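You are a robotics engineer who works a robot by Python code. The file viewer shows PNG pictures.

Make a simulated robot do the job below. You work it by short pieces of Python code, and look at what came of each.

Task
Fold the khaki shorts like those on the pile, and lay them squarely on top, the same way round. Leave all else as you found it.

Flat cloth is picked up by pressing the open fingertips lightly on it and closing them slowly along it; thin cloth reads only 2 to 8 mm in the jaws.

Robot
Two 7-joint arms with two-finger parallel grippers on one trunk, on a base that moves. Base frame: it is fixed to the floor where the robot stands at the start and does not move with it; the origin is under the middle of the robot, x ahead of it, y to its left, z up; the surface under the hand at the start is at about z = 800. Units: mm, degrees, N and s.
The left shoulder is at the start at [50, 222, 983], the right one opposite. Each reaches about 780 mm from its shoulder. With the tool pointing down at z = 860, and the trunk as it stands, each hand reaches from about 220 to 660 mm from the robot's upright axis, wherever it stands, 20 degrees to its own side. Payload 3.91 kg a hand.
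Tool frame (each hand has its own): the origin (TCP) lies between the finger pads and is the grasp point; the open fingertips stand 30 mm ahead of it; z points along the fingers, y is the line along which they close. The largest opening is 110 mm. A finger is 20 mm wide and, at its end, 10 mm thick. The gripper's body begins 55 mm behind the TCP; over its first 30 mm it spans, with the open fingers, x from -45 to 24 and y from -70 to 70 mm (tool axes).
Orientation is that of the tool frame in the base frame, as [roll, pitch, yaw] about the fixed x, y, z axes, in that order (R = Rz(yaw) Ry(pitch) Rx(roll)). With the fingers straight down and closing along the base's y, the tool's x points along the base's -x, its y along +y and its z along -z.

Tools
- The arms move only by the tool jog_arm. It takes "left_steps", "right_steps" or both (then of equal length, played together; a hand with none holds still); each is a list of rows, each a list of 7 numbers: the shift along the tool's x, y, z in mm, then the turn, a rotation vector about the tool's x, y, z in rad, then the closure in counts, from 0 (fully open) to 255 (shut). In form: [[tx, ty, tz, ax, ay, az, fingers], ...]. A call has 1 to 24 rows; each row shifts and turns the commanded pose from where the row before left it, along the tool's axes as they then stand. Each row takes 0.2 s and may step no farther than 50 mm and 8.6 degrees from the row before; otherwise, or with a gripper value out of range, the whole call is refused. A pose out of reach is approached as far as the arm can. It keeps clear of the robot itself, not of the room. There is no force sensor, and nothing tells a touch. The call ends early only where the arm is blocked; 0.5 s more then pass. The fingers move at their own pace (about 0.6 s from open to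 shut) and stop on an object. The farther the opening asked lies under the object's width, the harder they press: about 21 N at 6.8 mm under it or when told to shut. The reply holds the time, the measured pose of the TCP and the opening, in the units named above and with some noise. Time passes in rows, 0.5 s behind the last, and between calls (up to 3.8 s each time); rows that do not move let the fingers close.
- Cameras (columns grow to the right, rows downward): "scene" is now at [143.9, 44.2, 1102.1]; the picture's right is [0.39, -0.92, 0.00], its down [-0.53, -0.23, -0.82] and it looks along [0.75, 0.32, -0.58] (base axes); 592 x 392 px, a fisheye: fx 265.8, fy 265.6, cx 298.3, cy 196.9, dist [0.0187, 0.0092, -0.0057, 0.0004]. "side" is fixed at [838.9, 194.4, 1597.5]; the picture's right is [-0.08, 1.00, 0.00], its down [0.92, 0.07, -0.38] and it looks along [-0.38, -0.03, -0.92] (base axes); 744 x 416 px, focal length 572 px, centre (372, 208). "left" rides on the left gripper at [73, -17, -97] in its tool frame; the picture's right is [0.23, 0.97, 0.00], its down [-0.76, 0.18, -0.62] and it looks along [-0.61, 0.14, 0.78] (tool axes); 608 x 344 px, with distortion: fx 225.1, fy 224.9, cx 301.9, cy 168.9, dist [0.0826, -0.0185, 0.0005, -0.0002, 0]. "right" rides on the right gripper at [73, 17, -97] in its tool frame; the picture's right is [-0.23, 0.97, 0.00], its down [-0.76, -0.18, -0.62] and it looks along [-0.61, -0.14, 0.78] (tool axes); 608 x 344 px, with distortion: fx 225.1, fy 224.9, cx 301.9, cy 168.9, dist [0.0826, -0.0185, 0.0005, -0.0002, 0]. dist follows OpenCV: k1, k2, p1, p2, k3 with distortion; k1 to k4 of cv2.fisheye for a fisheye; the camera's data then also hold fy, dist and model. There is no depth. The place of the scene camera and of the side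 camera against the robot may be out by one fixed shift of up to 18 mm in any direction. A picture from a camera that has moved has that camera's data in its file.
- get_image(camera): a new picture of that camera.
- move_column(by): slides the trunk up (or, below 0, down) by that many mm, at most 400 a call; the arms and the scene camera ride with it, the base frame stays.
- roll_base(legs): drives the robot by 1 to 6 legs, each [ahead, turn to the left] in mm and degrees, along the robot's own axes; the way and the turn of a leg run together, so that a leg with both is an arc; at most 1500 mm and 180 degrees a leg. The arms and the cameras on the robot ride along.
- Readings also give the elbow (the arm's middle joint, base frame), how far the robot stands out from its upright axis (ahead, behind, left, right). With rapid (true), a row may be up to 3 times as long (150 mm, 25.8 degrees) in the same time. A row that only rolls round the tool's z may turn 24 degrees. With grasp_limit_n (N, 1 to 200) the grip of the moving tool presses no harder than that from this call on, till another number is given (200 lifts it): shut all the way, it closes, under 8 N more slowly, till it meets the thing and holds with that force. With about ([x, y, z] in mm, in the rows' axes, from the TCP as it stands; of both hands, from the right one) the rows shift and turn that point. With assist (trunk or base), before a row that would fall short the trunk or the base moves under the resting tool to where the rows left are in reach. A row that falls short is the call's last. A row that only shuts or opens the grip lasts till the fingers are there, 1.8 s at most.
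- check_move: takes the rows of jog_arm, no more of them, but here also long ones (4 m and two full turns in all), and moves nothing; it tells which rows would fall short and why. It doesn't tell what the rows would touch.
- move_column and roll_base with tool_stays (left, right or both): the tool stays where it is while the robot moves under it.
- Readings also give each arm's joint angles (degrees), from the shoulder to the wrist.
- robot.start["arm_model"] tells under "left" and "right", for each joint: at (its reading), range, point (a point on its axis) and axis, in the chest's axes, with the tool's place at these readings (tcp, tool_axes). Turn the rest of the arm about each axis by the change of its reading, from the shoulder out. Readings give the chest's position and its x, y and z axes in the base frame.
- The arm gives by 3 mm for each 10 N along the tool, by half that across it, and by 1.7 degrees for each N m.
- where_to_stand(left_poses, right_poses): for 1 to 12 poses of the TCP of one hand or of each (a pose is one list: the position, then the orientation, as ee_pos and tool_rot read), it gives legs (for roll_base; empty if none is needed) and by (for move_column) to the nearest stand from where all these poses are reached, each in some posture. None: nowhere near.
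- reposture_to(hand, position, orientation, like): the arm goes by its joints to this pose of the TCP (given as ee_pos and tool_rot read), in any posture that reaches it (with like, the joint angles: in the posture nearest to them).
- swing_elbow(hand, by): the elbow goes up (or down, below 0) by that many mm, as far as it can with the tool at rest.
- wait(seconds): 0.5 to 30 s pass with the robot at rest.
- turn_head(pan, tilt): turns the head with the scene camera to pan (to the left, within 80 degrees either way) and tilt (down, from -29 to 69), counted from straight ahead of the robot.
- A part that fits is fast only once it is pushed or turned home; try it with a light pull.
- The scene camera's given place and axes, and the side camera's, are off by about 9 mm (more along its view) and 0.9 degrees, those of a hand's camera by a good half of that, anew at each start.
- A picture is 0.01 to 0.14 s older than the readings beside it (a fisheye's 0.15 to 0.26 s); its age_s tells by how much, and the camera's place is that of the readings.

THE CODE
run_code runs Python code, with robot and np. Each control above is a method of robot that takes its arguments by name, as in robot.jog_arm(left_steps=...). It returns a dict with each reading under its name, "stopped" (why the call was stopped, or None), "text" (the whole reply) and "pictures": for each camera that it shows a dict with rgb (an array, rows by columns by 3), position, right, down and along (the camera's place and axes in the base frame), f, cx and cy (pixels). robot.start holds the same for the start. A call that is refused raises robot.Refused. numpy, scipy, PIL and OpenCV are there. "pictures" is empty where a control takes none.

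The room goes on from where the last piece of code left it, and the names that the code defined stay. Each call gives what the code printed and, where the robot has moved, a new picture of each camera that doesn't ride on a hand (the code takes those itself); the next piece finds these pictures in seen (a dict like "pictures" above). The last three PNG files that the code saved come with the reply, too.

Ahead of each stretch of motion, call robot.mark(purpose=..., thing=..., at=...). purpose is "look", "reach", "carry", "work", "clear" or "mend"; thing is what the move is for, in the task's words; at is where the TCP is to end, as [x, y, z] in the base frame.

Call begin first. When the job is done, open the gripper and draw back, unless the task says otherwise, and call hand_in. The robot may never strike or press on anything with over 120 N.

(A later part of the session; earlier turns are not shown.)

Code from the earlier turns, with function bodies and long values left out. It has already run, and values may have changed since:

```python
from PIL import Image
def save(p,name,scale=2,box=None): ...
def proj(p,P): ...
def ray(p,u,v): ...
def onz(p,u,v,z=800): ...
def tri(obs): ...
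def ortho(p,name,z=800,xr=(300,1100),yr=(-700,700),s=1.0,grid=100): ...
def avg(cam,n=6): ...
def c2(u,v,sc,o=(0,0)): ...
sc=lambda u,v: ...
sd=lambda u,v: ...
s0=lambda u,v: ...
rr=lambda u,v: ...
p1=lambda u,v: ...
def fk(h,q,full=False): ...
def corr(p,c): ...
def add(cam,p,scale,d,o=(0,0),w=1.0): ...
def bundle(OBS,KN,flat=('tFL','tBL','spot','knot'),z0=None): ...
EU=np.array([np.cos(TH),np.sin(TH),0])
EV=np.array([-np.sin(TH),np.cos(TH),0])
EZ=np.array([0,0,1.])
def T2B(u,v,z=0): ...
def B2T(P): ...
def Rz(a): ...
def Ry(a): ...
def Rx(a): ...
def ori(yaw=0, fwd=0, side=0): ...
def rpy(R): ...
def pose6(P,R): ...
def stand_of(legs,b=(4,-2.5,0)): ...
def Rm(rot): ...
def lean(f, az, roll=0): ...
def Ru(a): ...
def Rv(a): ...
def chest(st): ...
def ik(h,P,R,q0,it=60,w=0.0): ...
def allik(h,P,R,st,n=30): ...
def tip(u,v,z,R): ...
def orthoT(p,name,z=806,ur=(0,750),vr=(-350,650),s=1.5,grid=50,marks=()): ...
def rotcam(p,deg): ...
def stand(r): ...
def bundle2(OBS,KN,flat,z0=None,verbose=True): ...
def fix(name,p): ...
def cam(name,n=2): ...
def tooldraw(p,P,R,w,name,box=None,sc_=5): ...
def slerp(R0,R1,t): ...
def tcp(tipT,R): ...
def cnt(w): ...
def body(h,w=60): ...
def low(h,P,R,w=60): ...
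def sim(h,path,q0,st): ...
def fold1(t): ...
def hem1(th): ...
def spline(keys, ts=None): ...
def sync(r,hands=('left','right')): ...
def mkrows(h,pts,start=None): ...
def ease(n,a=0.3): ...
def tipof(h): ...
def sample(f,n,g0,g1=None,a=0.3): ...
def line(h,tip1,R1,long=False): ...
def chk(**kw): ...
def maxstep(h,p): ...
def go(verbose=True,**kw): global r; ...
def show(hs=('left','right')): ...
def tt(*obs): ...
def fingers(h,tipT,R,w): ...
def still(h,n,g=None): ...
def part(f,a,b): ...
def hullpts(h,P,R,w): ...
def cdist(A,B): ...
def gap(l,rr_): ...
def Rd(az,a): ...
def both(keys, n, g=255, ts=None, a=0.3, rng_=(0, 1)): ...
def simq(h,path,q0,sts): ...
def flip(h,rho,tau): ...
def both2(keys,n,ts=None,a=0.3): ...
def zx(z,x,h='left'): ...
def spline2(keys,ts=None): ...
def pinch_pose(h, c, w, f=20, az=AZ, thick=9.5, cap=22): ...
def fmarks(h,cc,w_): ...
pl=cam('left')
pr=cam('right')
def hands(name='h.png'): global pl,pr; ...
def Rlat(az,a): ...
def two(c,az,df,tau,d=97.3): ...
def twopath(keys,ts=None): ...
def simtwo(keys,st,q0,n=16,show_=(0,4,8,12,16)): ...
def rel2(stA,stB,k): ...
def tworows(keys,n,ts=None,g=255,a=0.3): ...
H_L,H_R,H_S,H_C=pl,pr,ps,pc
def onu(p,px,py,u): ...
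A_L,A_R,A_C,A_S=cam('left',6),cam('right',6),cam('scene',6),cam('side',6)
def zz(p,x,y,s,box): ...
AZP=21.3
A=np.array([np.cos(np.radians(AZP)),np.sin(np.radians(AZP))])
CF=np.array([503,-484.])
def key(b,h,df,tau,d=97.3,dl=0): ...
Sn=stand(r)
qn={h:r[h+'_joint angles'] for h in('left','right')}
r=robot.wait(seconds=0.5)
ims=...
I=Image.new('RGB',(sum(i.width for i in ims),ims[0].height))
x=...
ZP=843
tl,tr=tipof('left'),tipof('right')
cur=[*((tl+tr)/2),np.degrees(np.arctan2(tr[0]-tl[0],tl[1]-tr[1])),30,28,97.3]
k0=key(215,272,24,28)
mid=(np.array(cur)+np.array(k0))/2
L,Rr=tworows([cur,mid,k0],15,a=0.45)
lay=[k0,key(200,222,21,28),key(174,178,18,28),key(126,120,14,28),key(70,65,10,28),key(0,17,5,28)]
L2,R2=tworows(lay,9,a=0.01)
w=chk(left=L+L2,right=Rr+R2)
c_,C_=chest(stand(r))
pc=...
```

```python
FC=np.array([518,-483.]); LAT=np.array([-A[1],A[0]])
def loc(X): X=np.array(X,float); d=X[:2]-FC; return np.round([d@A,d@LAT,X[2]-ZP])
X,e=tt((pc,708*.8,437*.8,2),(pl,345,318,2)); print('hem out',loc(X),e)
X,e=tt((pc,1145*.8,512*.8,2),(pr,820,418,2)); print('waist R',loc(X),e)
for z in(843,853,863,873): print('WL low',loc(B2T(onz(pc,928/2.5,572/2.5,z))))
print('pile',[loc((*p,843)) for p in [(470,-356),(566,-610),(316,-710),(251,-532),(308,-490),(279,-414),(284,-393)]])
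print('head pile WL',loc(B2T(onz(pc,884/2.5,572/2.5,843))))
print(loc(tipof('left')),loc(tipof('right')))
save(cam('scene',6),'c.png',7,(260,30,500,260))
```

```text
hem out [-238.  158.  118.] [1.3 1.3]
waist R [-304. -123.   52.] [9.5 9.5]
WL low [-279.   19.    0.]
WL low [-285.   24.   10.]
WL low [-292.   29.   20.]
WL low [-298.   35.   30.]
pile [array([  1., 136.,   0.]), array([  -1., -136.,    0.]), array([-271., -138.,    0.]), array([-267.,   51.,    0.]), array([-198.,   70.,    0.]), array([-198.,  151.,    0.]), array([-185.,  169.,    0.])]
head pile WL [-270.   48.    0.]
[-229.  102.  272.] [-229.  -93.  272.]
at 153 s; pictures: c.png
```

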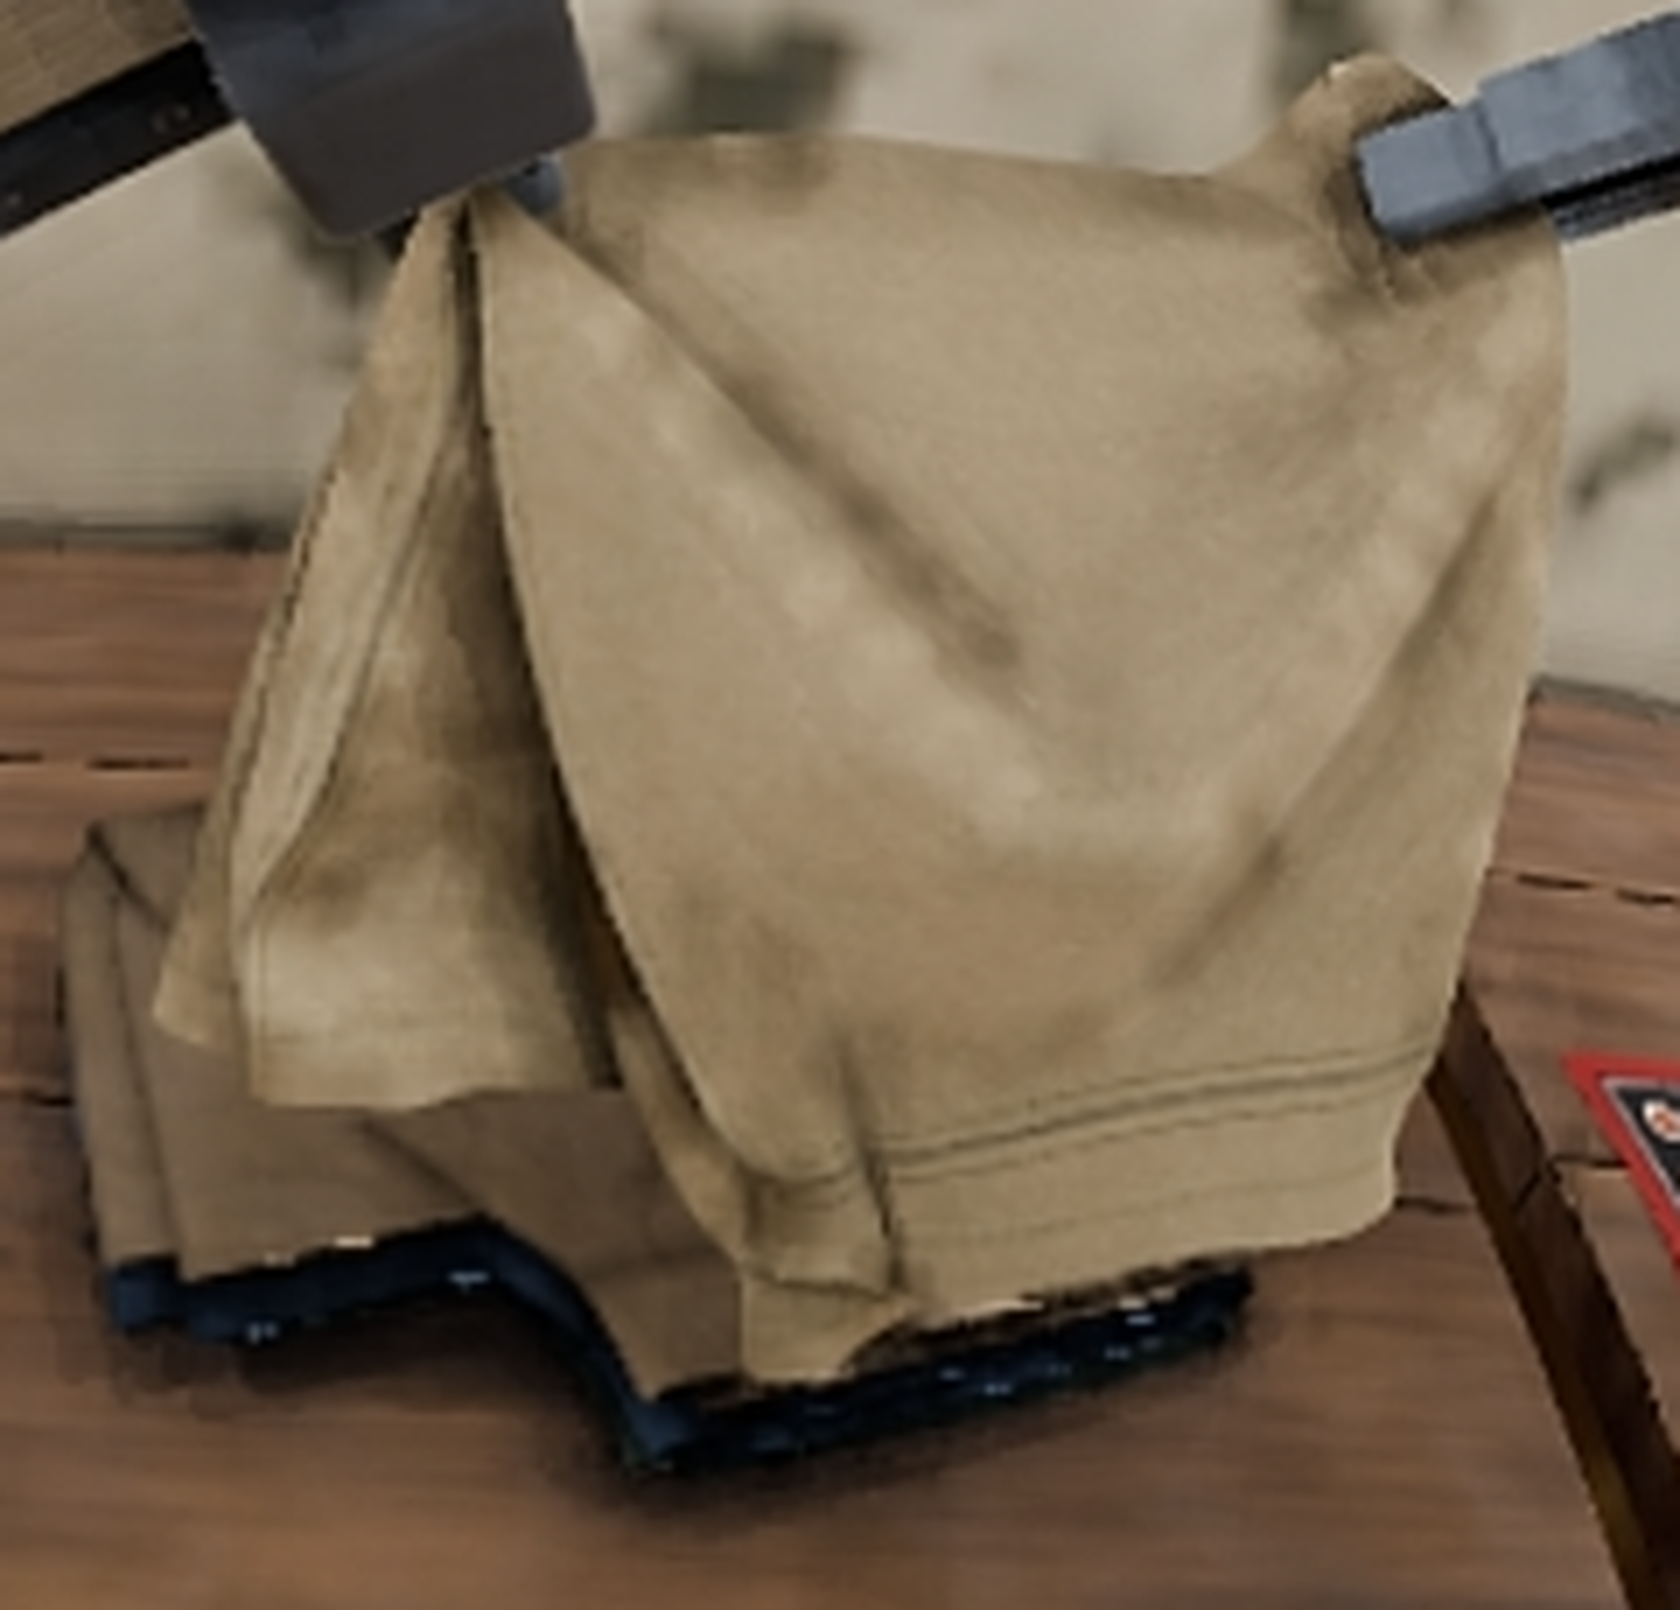

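```python
lay1=[k0,key(197,235,22,28),key(176,178,18,28),key(150,142,15,28),key(128,120,13,28)]
def arcts(keys):
    K=np.array(keys,float)[:,:3]; s=np.r_[0,np.cumsum(np.linalg.norm(np.diff(K,axis=0),axis=1))]; return s/s[-1]
L,Rr=tworows(lay1,14,ts=arcts(lay1),a=0.25)
print(maxstep('left',L),maxstep('right',Rr))
w=chk(left=L,right=Rr)
robot.mark(purpose='carry',thing='folded khaki shorts',at=[float(x) for x in L[-1][0]])
if 'every row' in w['text']:
    go(left=L,right=Rr)
    pc=cam('scene',4); save(pc,'c.png',7,(250,50,480,270)); hands()
```

```text
(np.float64(16.2), np.float64(1.1)) (np.float64(16.2), np.float64(1.1))
every row is in reach
left t 156.3 tip [ 347.8 -439.9  963.4] dev [-0.6 -0.1  0.4] rot [ 0.2 -0.3 -0.1] w 7.3 q [ 104   18 -100  103 -117   59  107]
right t 156.3 tip [ 416.4 -621.7  963.9] dev [-2.7 -0.5  0.9] rot [-0.  -0.  -0.2] w 5.8 q [ 90  68 -84  96 -73  56  17]
at 156 s; pictures: scene, side, c.png, h.png
```

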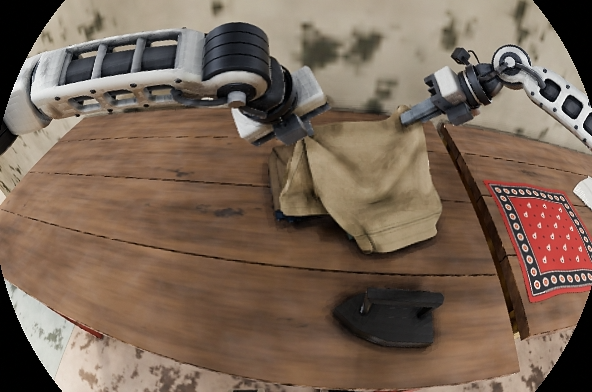

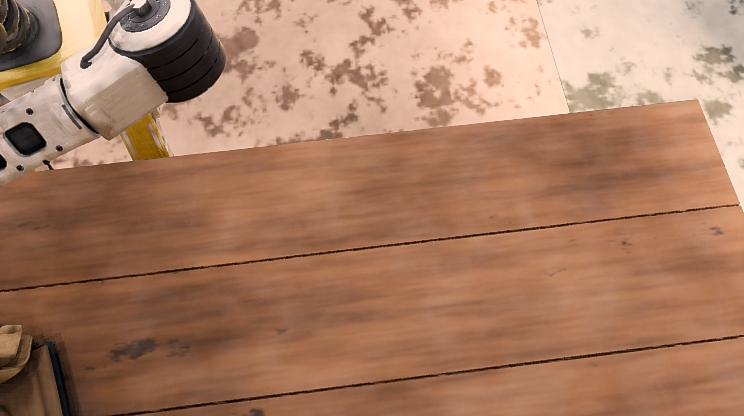

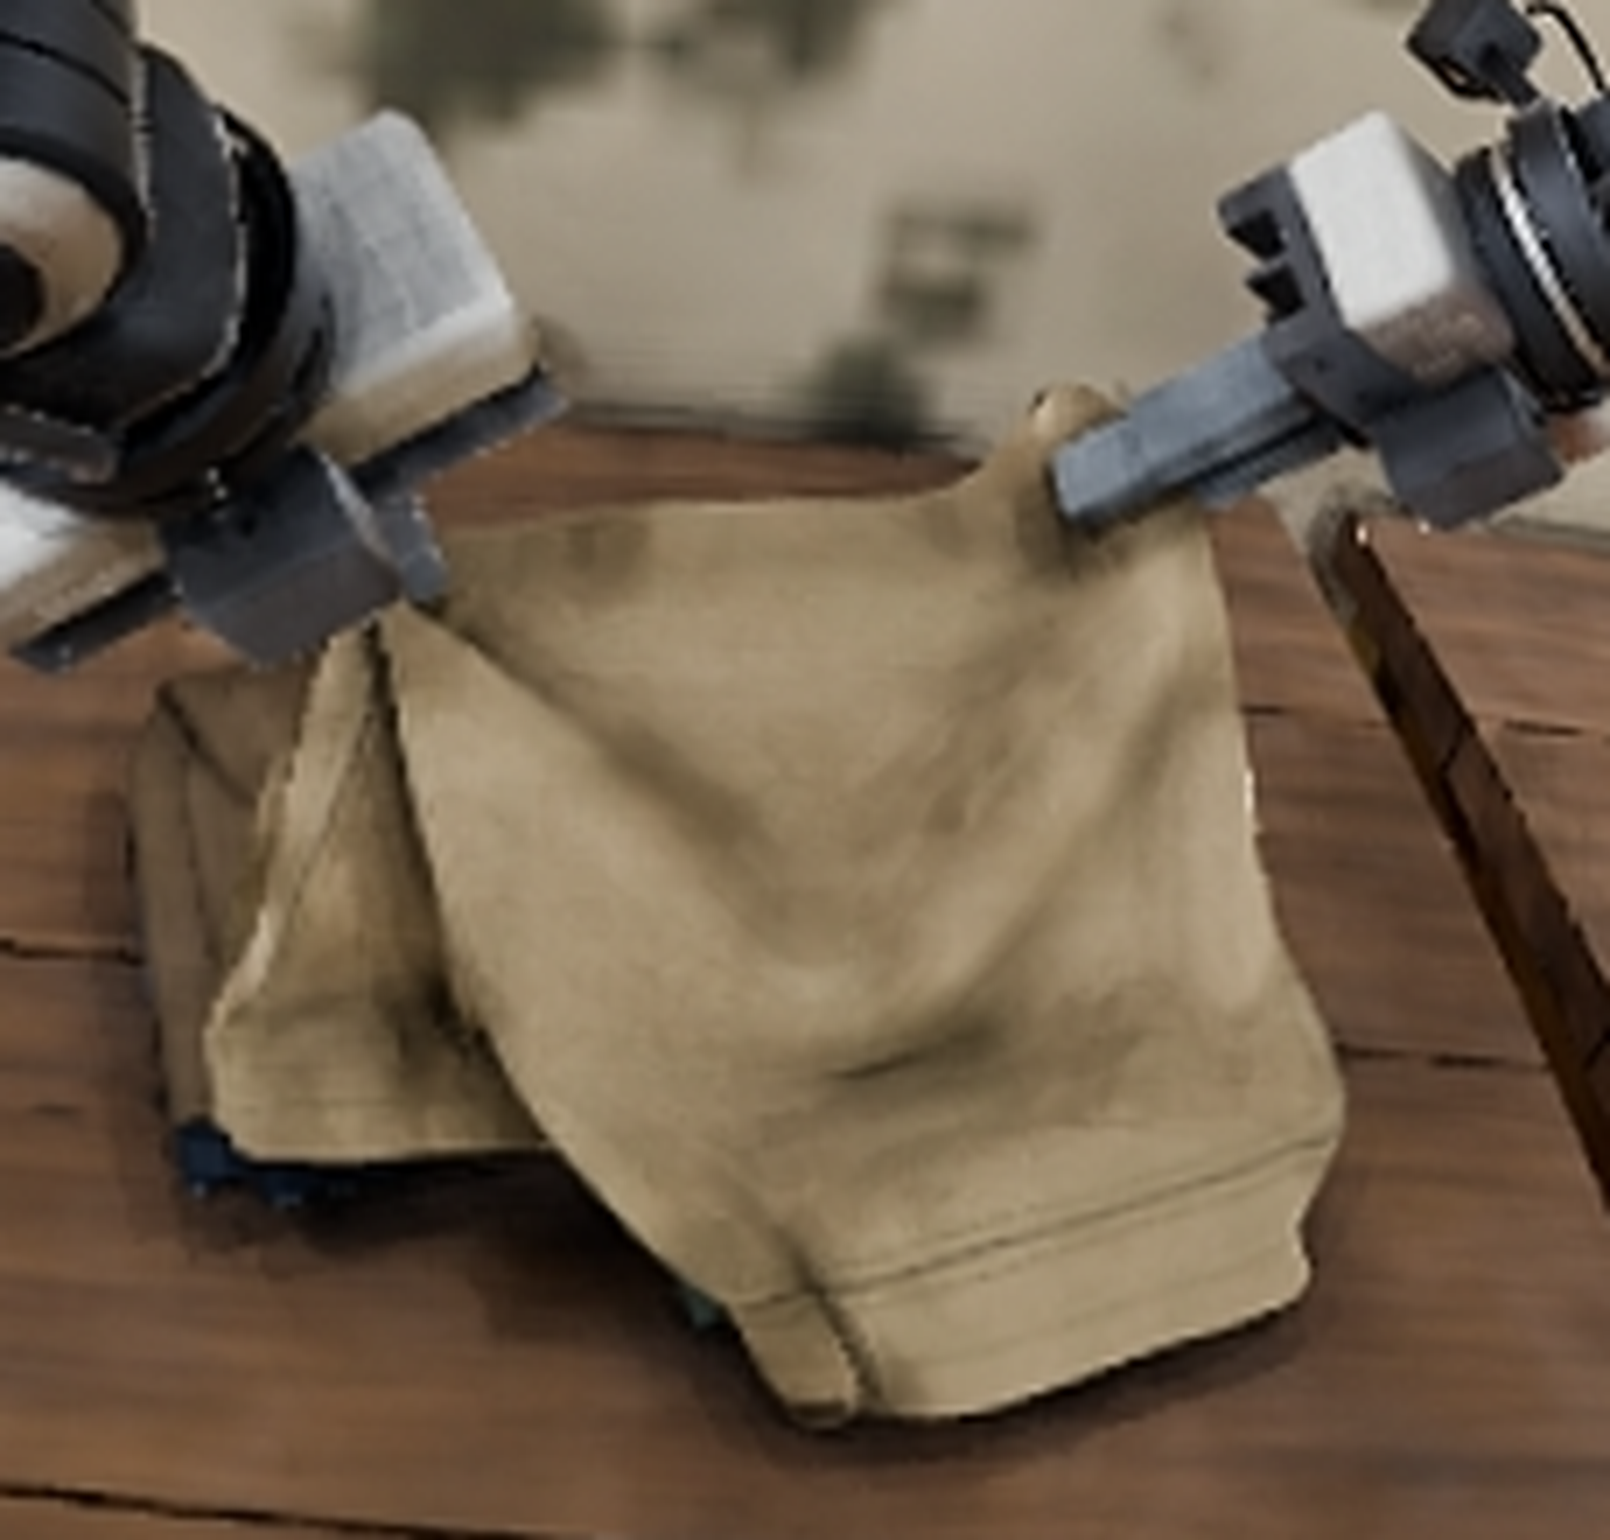

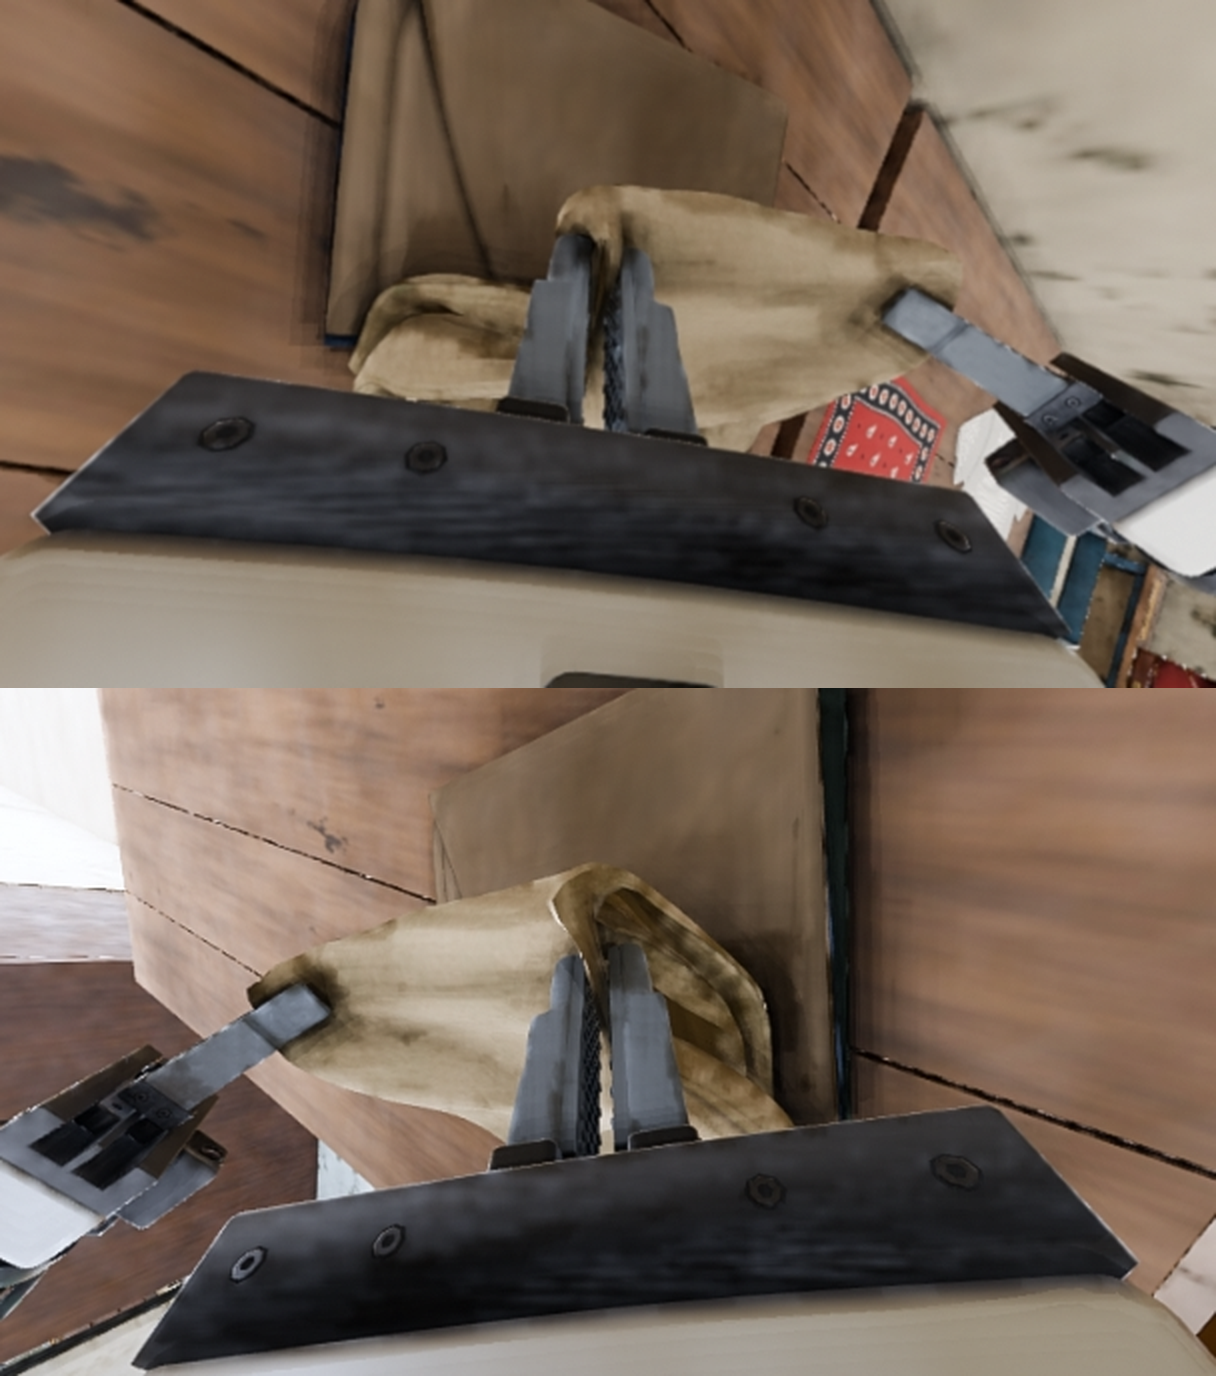

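```python
show()
PILE=np.array([(470,-356),(566,-610),(316,-710),(251,-532),(308,-490),(279,-414),(284,-393),(470,-356)])
def orthos(pics,name='o.png',z=848,s=1.6,ur=(150,620),vr=(-760,-300)):
    ims=[orthoT(p,None,z=z,ur=ur,vr=vr,s=s,marks=[PILE]) for p in pics]
    I=Image.new('RGB',(sum(i.width for i in ims),ims[0].height)); x=0
    for i in ims: I.paste(i,(x,0)); x+=i.width
    I.save(name)
pc=cam('scene',4); pl=cam('left',4); pr=cam('right',4)
orthos([pc,pl],z=843)
print(loc(tipof('left')),loc(tipof('right')))
```

```text
left t 156.3 tip [ 347.8 -439.9  963.4] dev [-0.6 -0.1  0.4] rot [ 0.2 -0.3 -0.1] w 7.3 q [ 104   18 -100  103 -117   59  107]
right t 156.3 tip [ 416.4 -621.7  963.9] dev [-2.7 -0.5  0.9] rot [-0.  -0.  -0.2] w 5.8 q [ 90  68 -84  96 -73  56  17]
[-142.  102.  120.] [-142.  -93.  120.]
at 156 s; pictures: o.png
```

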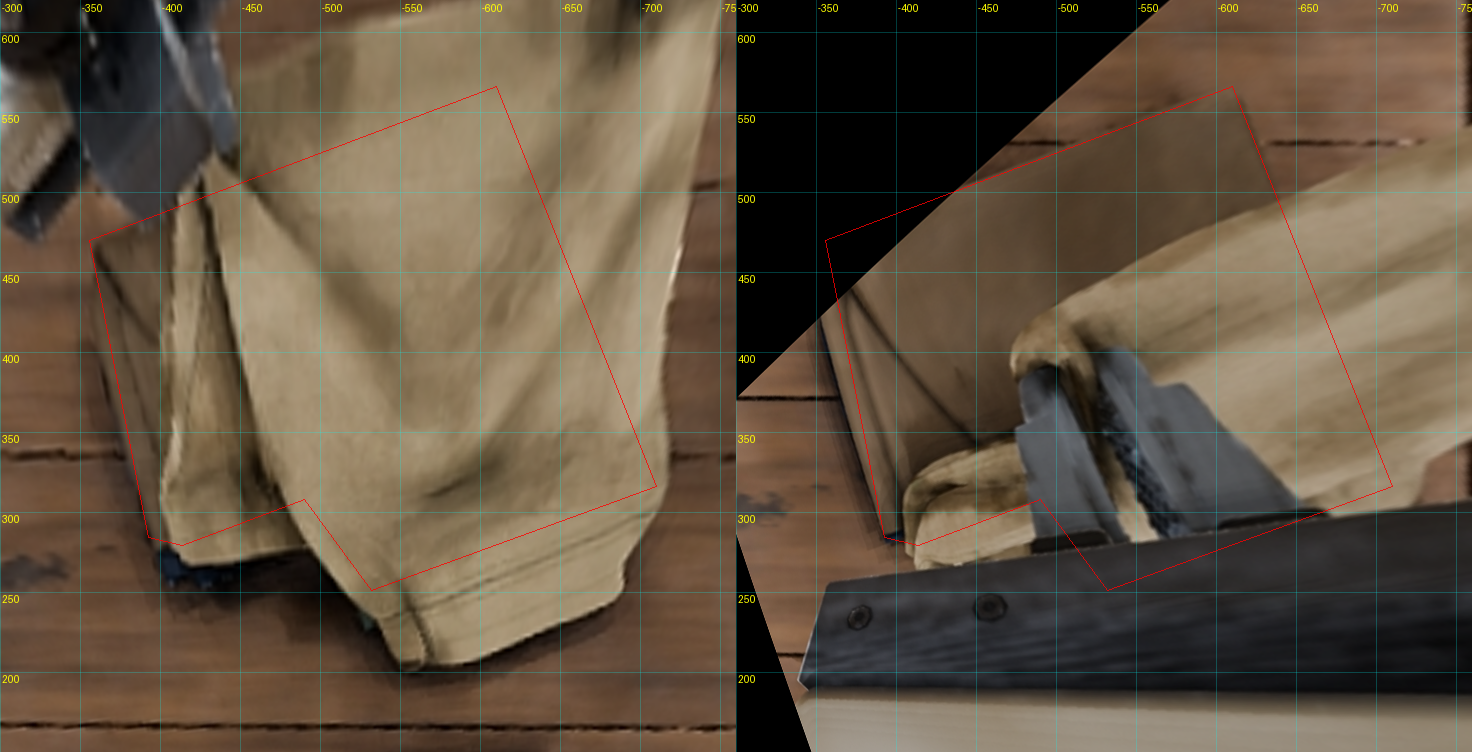

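```python
lay2=[lay1[-1],key(78,76,10,28),key(28,40,7,28)]
L,Rr=tworows(lay2,11,ts=arcts(lay2),a=0.25)
print(maxstep('left',L),maxstep('right',Rr))
w=chk(left=L,right=Rr)
robot.mark(purpose='carry',thing='folded khaki shorts',at=[float(x) for x in L[-1][0]])
if 'every row' in w['text']:
    go(left=L,right=Rr)
    pc=cam('scene',4); save(pc,'c.png',7,(240,70,470,270)); hands(); orthos([pc,pr],z=852)
```

```text
(np.float64(14.9), np.float64(0.7)) (np.float64(14.9), np.float64(0.7))
every row is in reach
left t 159.0 tip [ 440.3 -403.7  884.1] dev [-1.3 -0.2  1.1] rot [ 0.  -0.   0.1] w 7.3 q [  92   13 -101   74 -106   46   82]
right t 159.0 tip [ 509.2 -584.9  883.9] dev [-3.  -0.1  0.9] rot [-0.1 -0.3 -0.1] w 6.1 q [ 83  44 -84  60 -69  58   3]
at 159 s; pictures: scene, side, c.png, h.png, o.png
```

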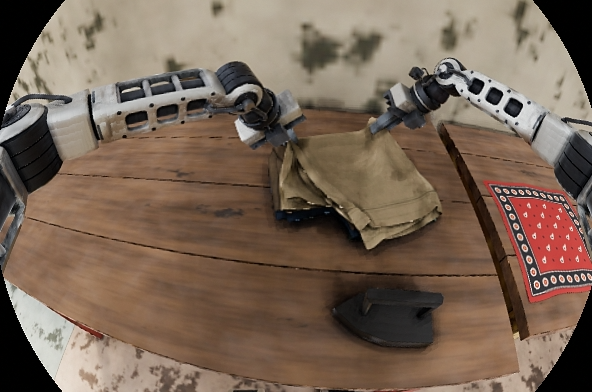

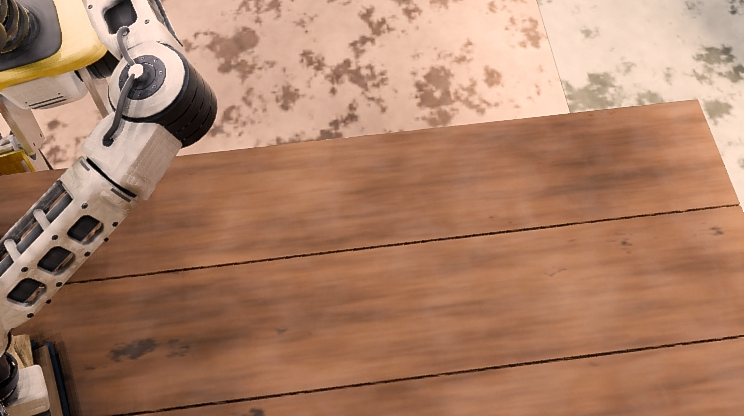

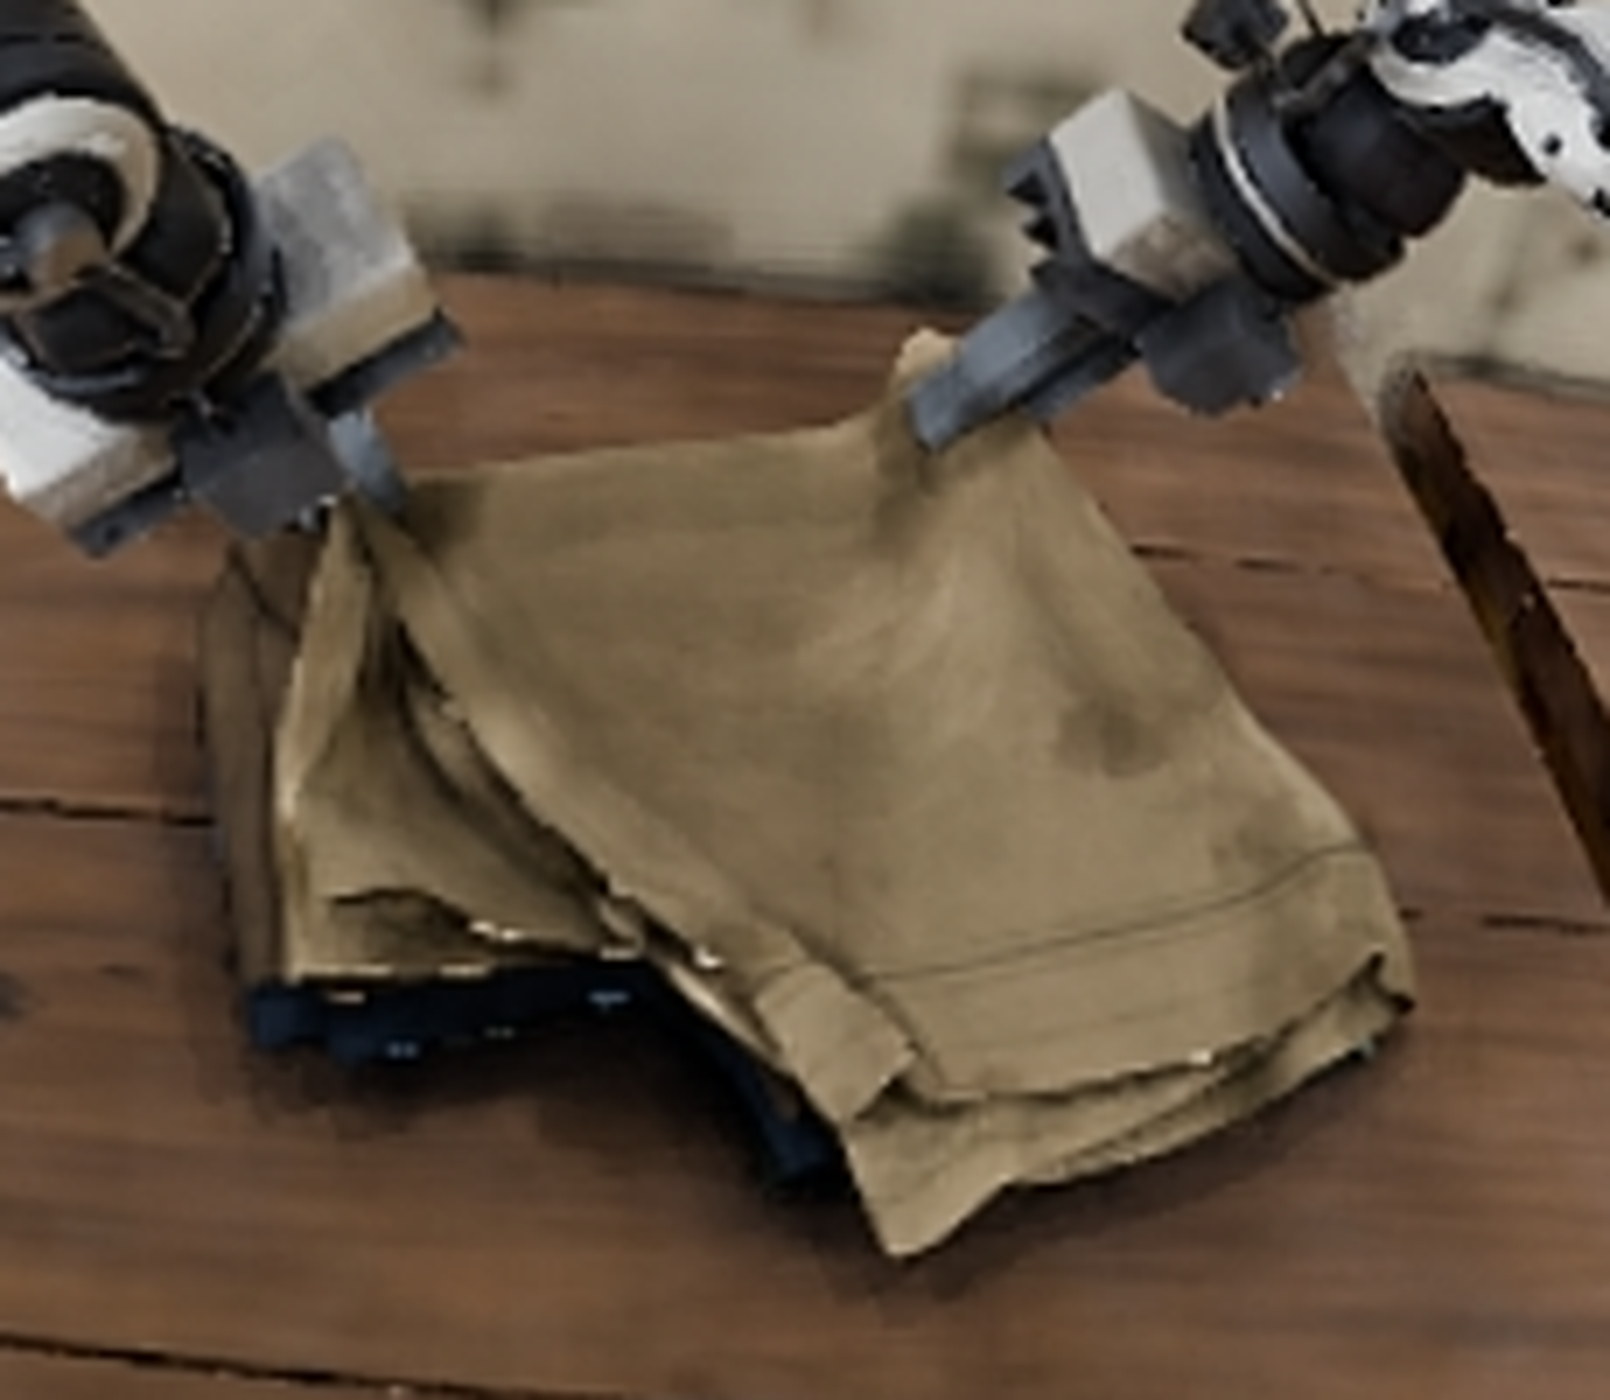

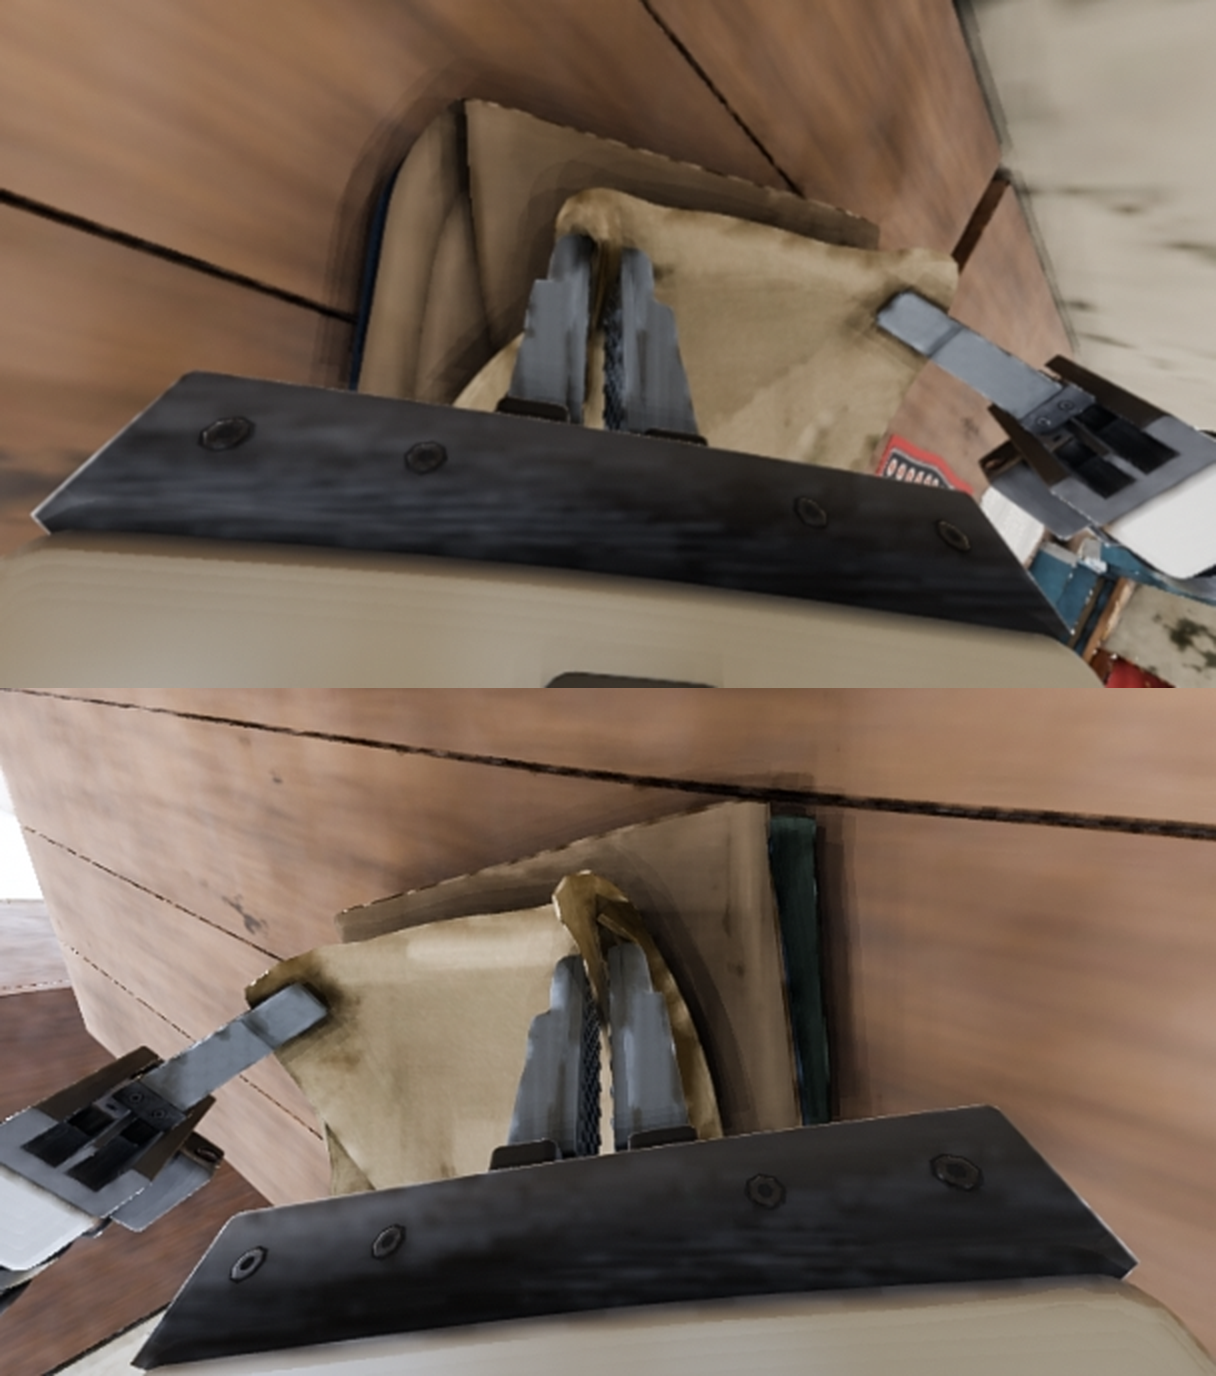

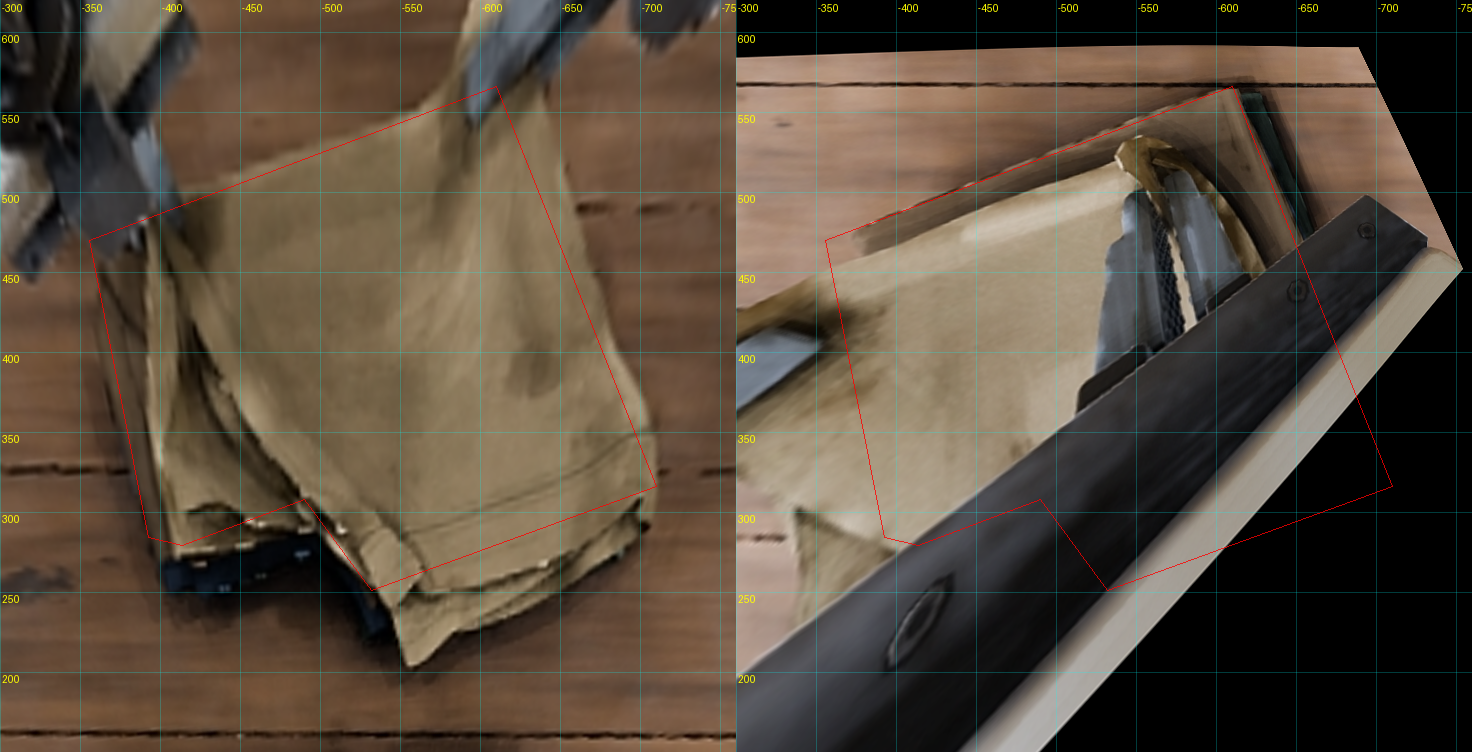

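```python
for z in(862,872,882):
    print(z,'L',[list(loc(B2T(onz(pl,x/2,y/2,z)))[:2]) for x,y in((597,186),(680,210),(770,228),(870,246))],'R',[list(loc(B2T(onz(pr,x/2,(y-688)/2,z)))[:2]) for x,y in((580,870),(500,910),(420,926),(330,946))])
print('pile FL',loc(tt((pl,466,98,2),(pr,338,914-688,2))[0]),'FR',loc(tt((pl,880,222,2),(pr,768,802-688,2))[0]))
print(loc(B2T(pl['position'])),loc(B2T(pr['position'])),loc(tipof('left')),loc(tipof('right')))
def corners(h,tipT,R,w):
    sg=1 if h=='left' else -1   # +sg*y : inner finger
    return {n:np.array([loc(B2T(T2B(*tipT)+R@[x,s*y,0])) for x in(-10,10) for y in(w/2,w/2+10)]) for n,s in(('inner',sg),('outer',-sg))}
tw=two(key(0,19,4,26)[:3],AZP,4,26)
for h in tw: print(h,{k:v.tolist() for k,v in corners(h,*tw[h],7).items()})
```

```text
862 L [[np.float64(-17.0), np.float64(94.0)], [np.float64(-19.0), np.float64(53.0)], [np.float64(-18.0), np.float64(-5.0)], [np.float64(-16.0), np.float64(-97.0)]] R [[np.float64(-10.0), np.float64(-75.0)], [np.float64(-17.0), np.float64(-31.0)], [np.float64(-17.0), np.float64(25.0)], [np.float64(-18.0), np.float64(112.0)]]
872 L [[np.float64(-18.0), np.float64(100.0)], [np.float64(-20.0), np.float64(62.0)], [np.float64(-19.0), np.float64(8.0)], [np.float64(-17.0), np.float64(-77.0)]] R [[np.float64(-11.0), np.float64(-82.0)], [np.float64(-18.0), np.float64(-41.0)], [np.float64(-18.0), np.float64(11.0)], [np.float64(-19.0), np.float64(92.0)]]
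882 L [[np.float64(-20.0), np.float64(106.0)], [np.float64(-21.0), np.float64(71.0)], [np.float64(-20.0), np.float64(21.0)], [np.float64(-18.0), np.float64(-58.0)]] R [[np.float64(-13.0), np.float64(-89.0)], [np.float64(-19.0), np.float64(-51.0)], [np.float64(-19.0), np.float64(-3.0)], [np.float64(-20.0), np.float64(72.0)]]
pile FL [  3. 135.  -3.] FR [   1. -136.   -1.]
[-35. 182. 162.] [ -32. -175.  161.] [-42. 102.  40.] [-42. -93.  40.]
left {'inner': [[-24.0, 97.0, 17.0], [-24.0, 88.0, 21.0], [-5.0, 100.0, 24.0], [-6.0, 91.0, 29.0]], 'outer': [[-23.0, 103.0, 14.0], [-23.0, 112.0, 9.0], [-5.0, 106.0, 21.0], [-5.0, 115.0, 17.0]]}
right {'inner': [[-24.0, -88.0, 17.0], [-24.0, -79.0, 21.0], [-5.0, -91.0, 24.0], [-6.0, -82.0, 29.0]], 'outer': [[-23.0, -94.0, 14.0], [-23.0, -103.0, 9.0], [-5.0, -97.0, 21.0], [-5.0, -106.0, 17.0]]}
at 159 s; pictures: none, as the robot has not moved
```

```python
lay3=[lay2[-1],key(12,26,5,27),key(2,17,3,26)]
L,Rr=tworows(lay3,6,ts=arcts(lay3),a=0.4)
e=ease(6,0.4)
L=[(p+EZ*(-2)*t,R,g) for (p,R,g),t in zip(L,e)]
Rr=[(p+EZ*(0)*t+(A[0]*EU+A[1]*EV)*2*t,R,g) for (p,R,g),t in zip(Rr,e)]
w=chk(left=L,right=Rr)
robot.mark(purpose='carry',thing='folded khaki shorts',at=[float(x) for x in L[-1][0]])
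if 'every row' in w['text']:
    go(left=L,right=Rr)
    pc=cam('scene',4); save(pc,'c.png',7,(240,70,470,270)); hands(); orthos([pc,pr],z=855)
```

```text
every row is in reach
left t 160.6 tip [ 462.5 -394.2  862.9] dev [-3.3 -0.1  4.9] rot [-0.5 -0.1  0.2] w 7.3 q [ 89   8 -99  60 -97  48  69]
right t 160.6 tip [ 534.2 -573.9  864.8] dev [-4.1  0.8  4.8] rot [ 0.3 -0.2 -0.1] w 6.5 q [ 83  32 -84  41 -68  64  -3]
at 163 s; pictures: scene, side, c.png, h.png, o.png
```

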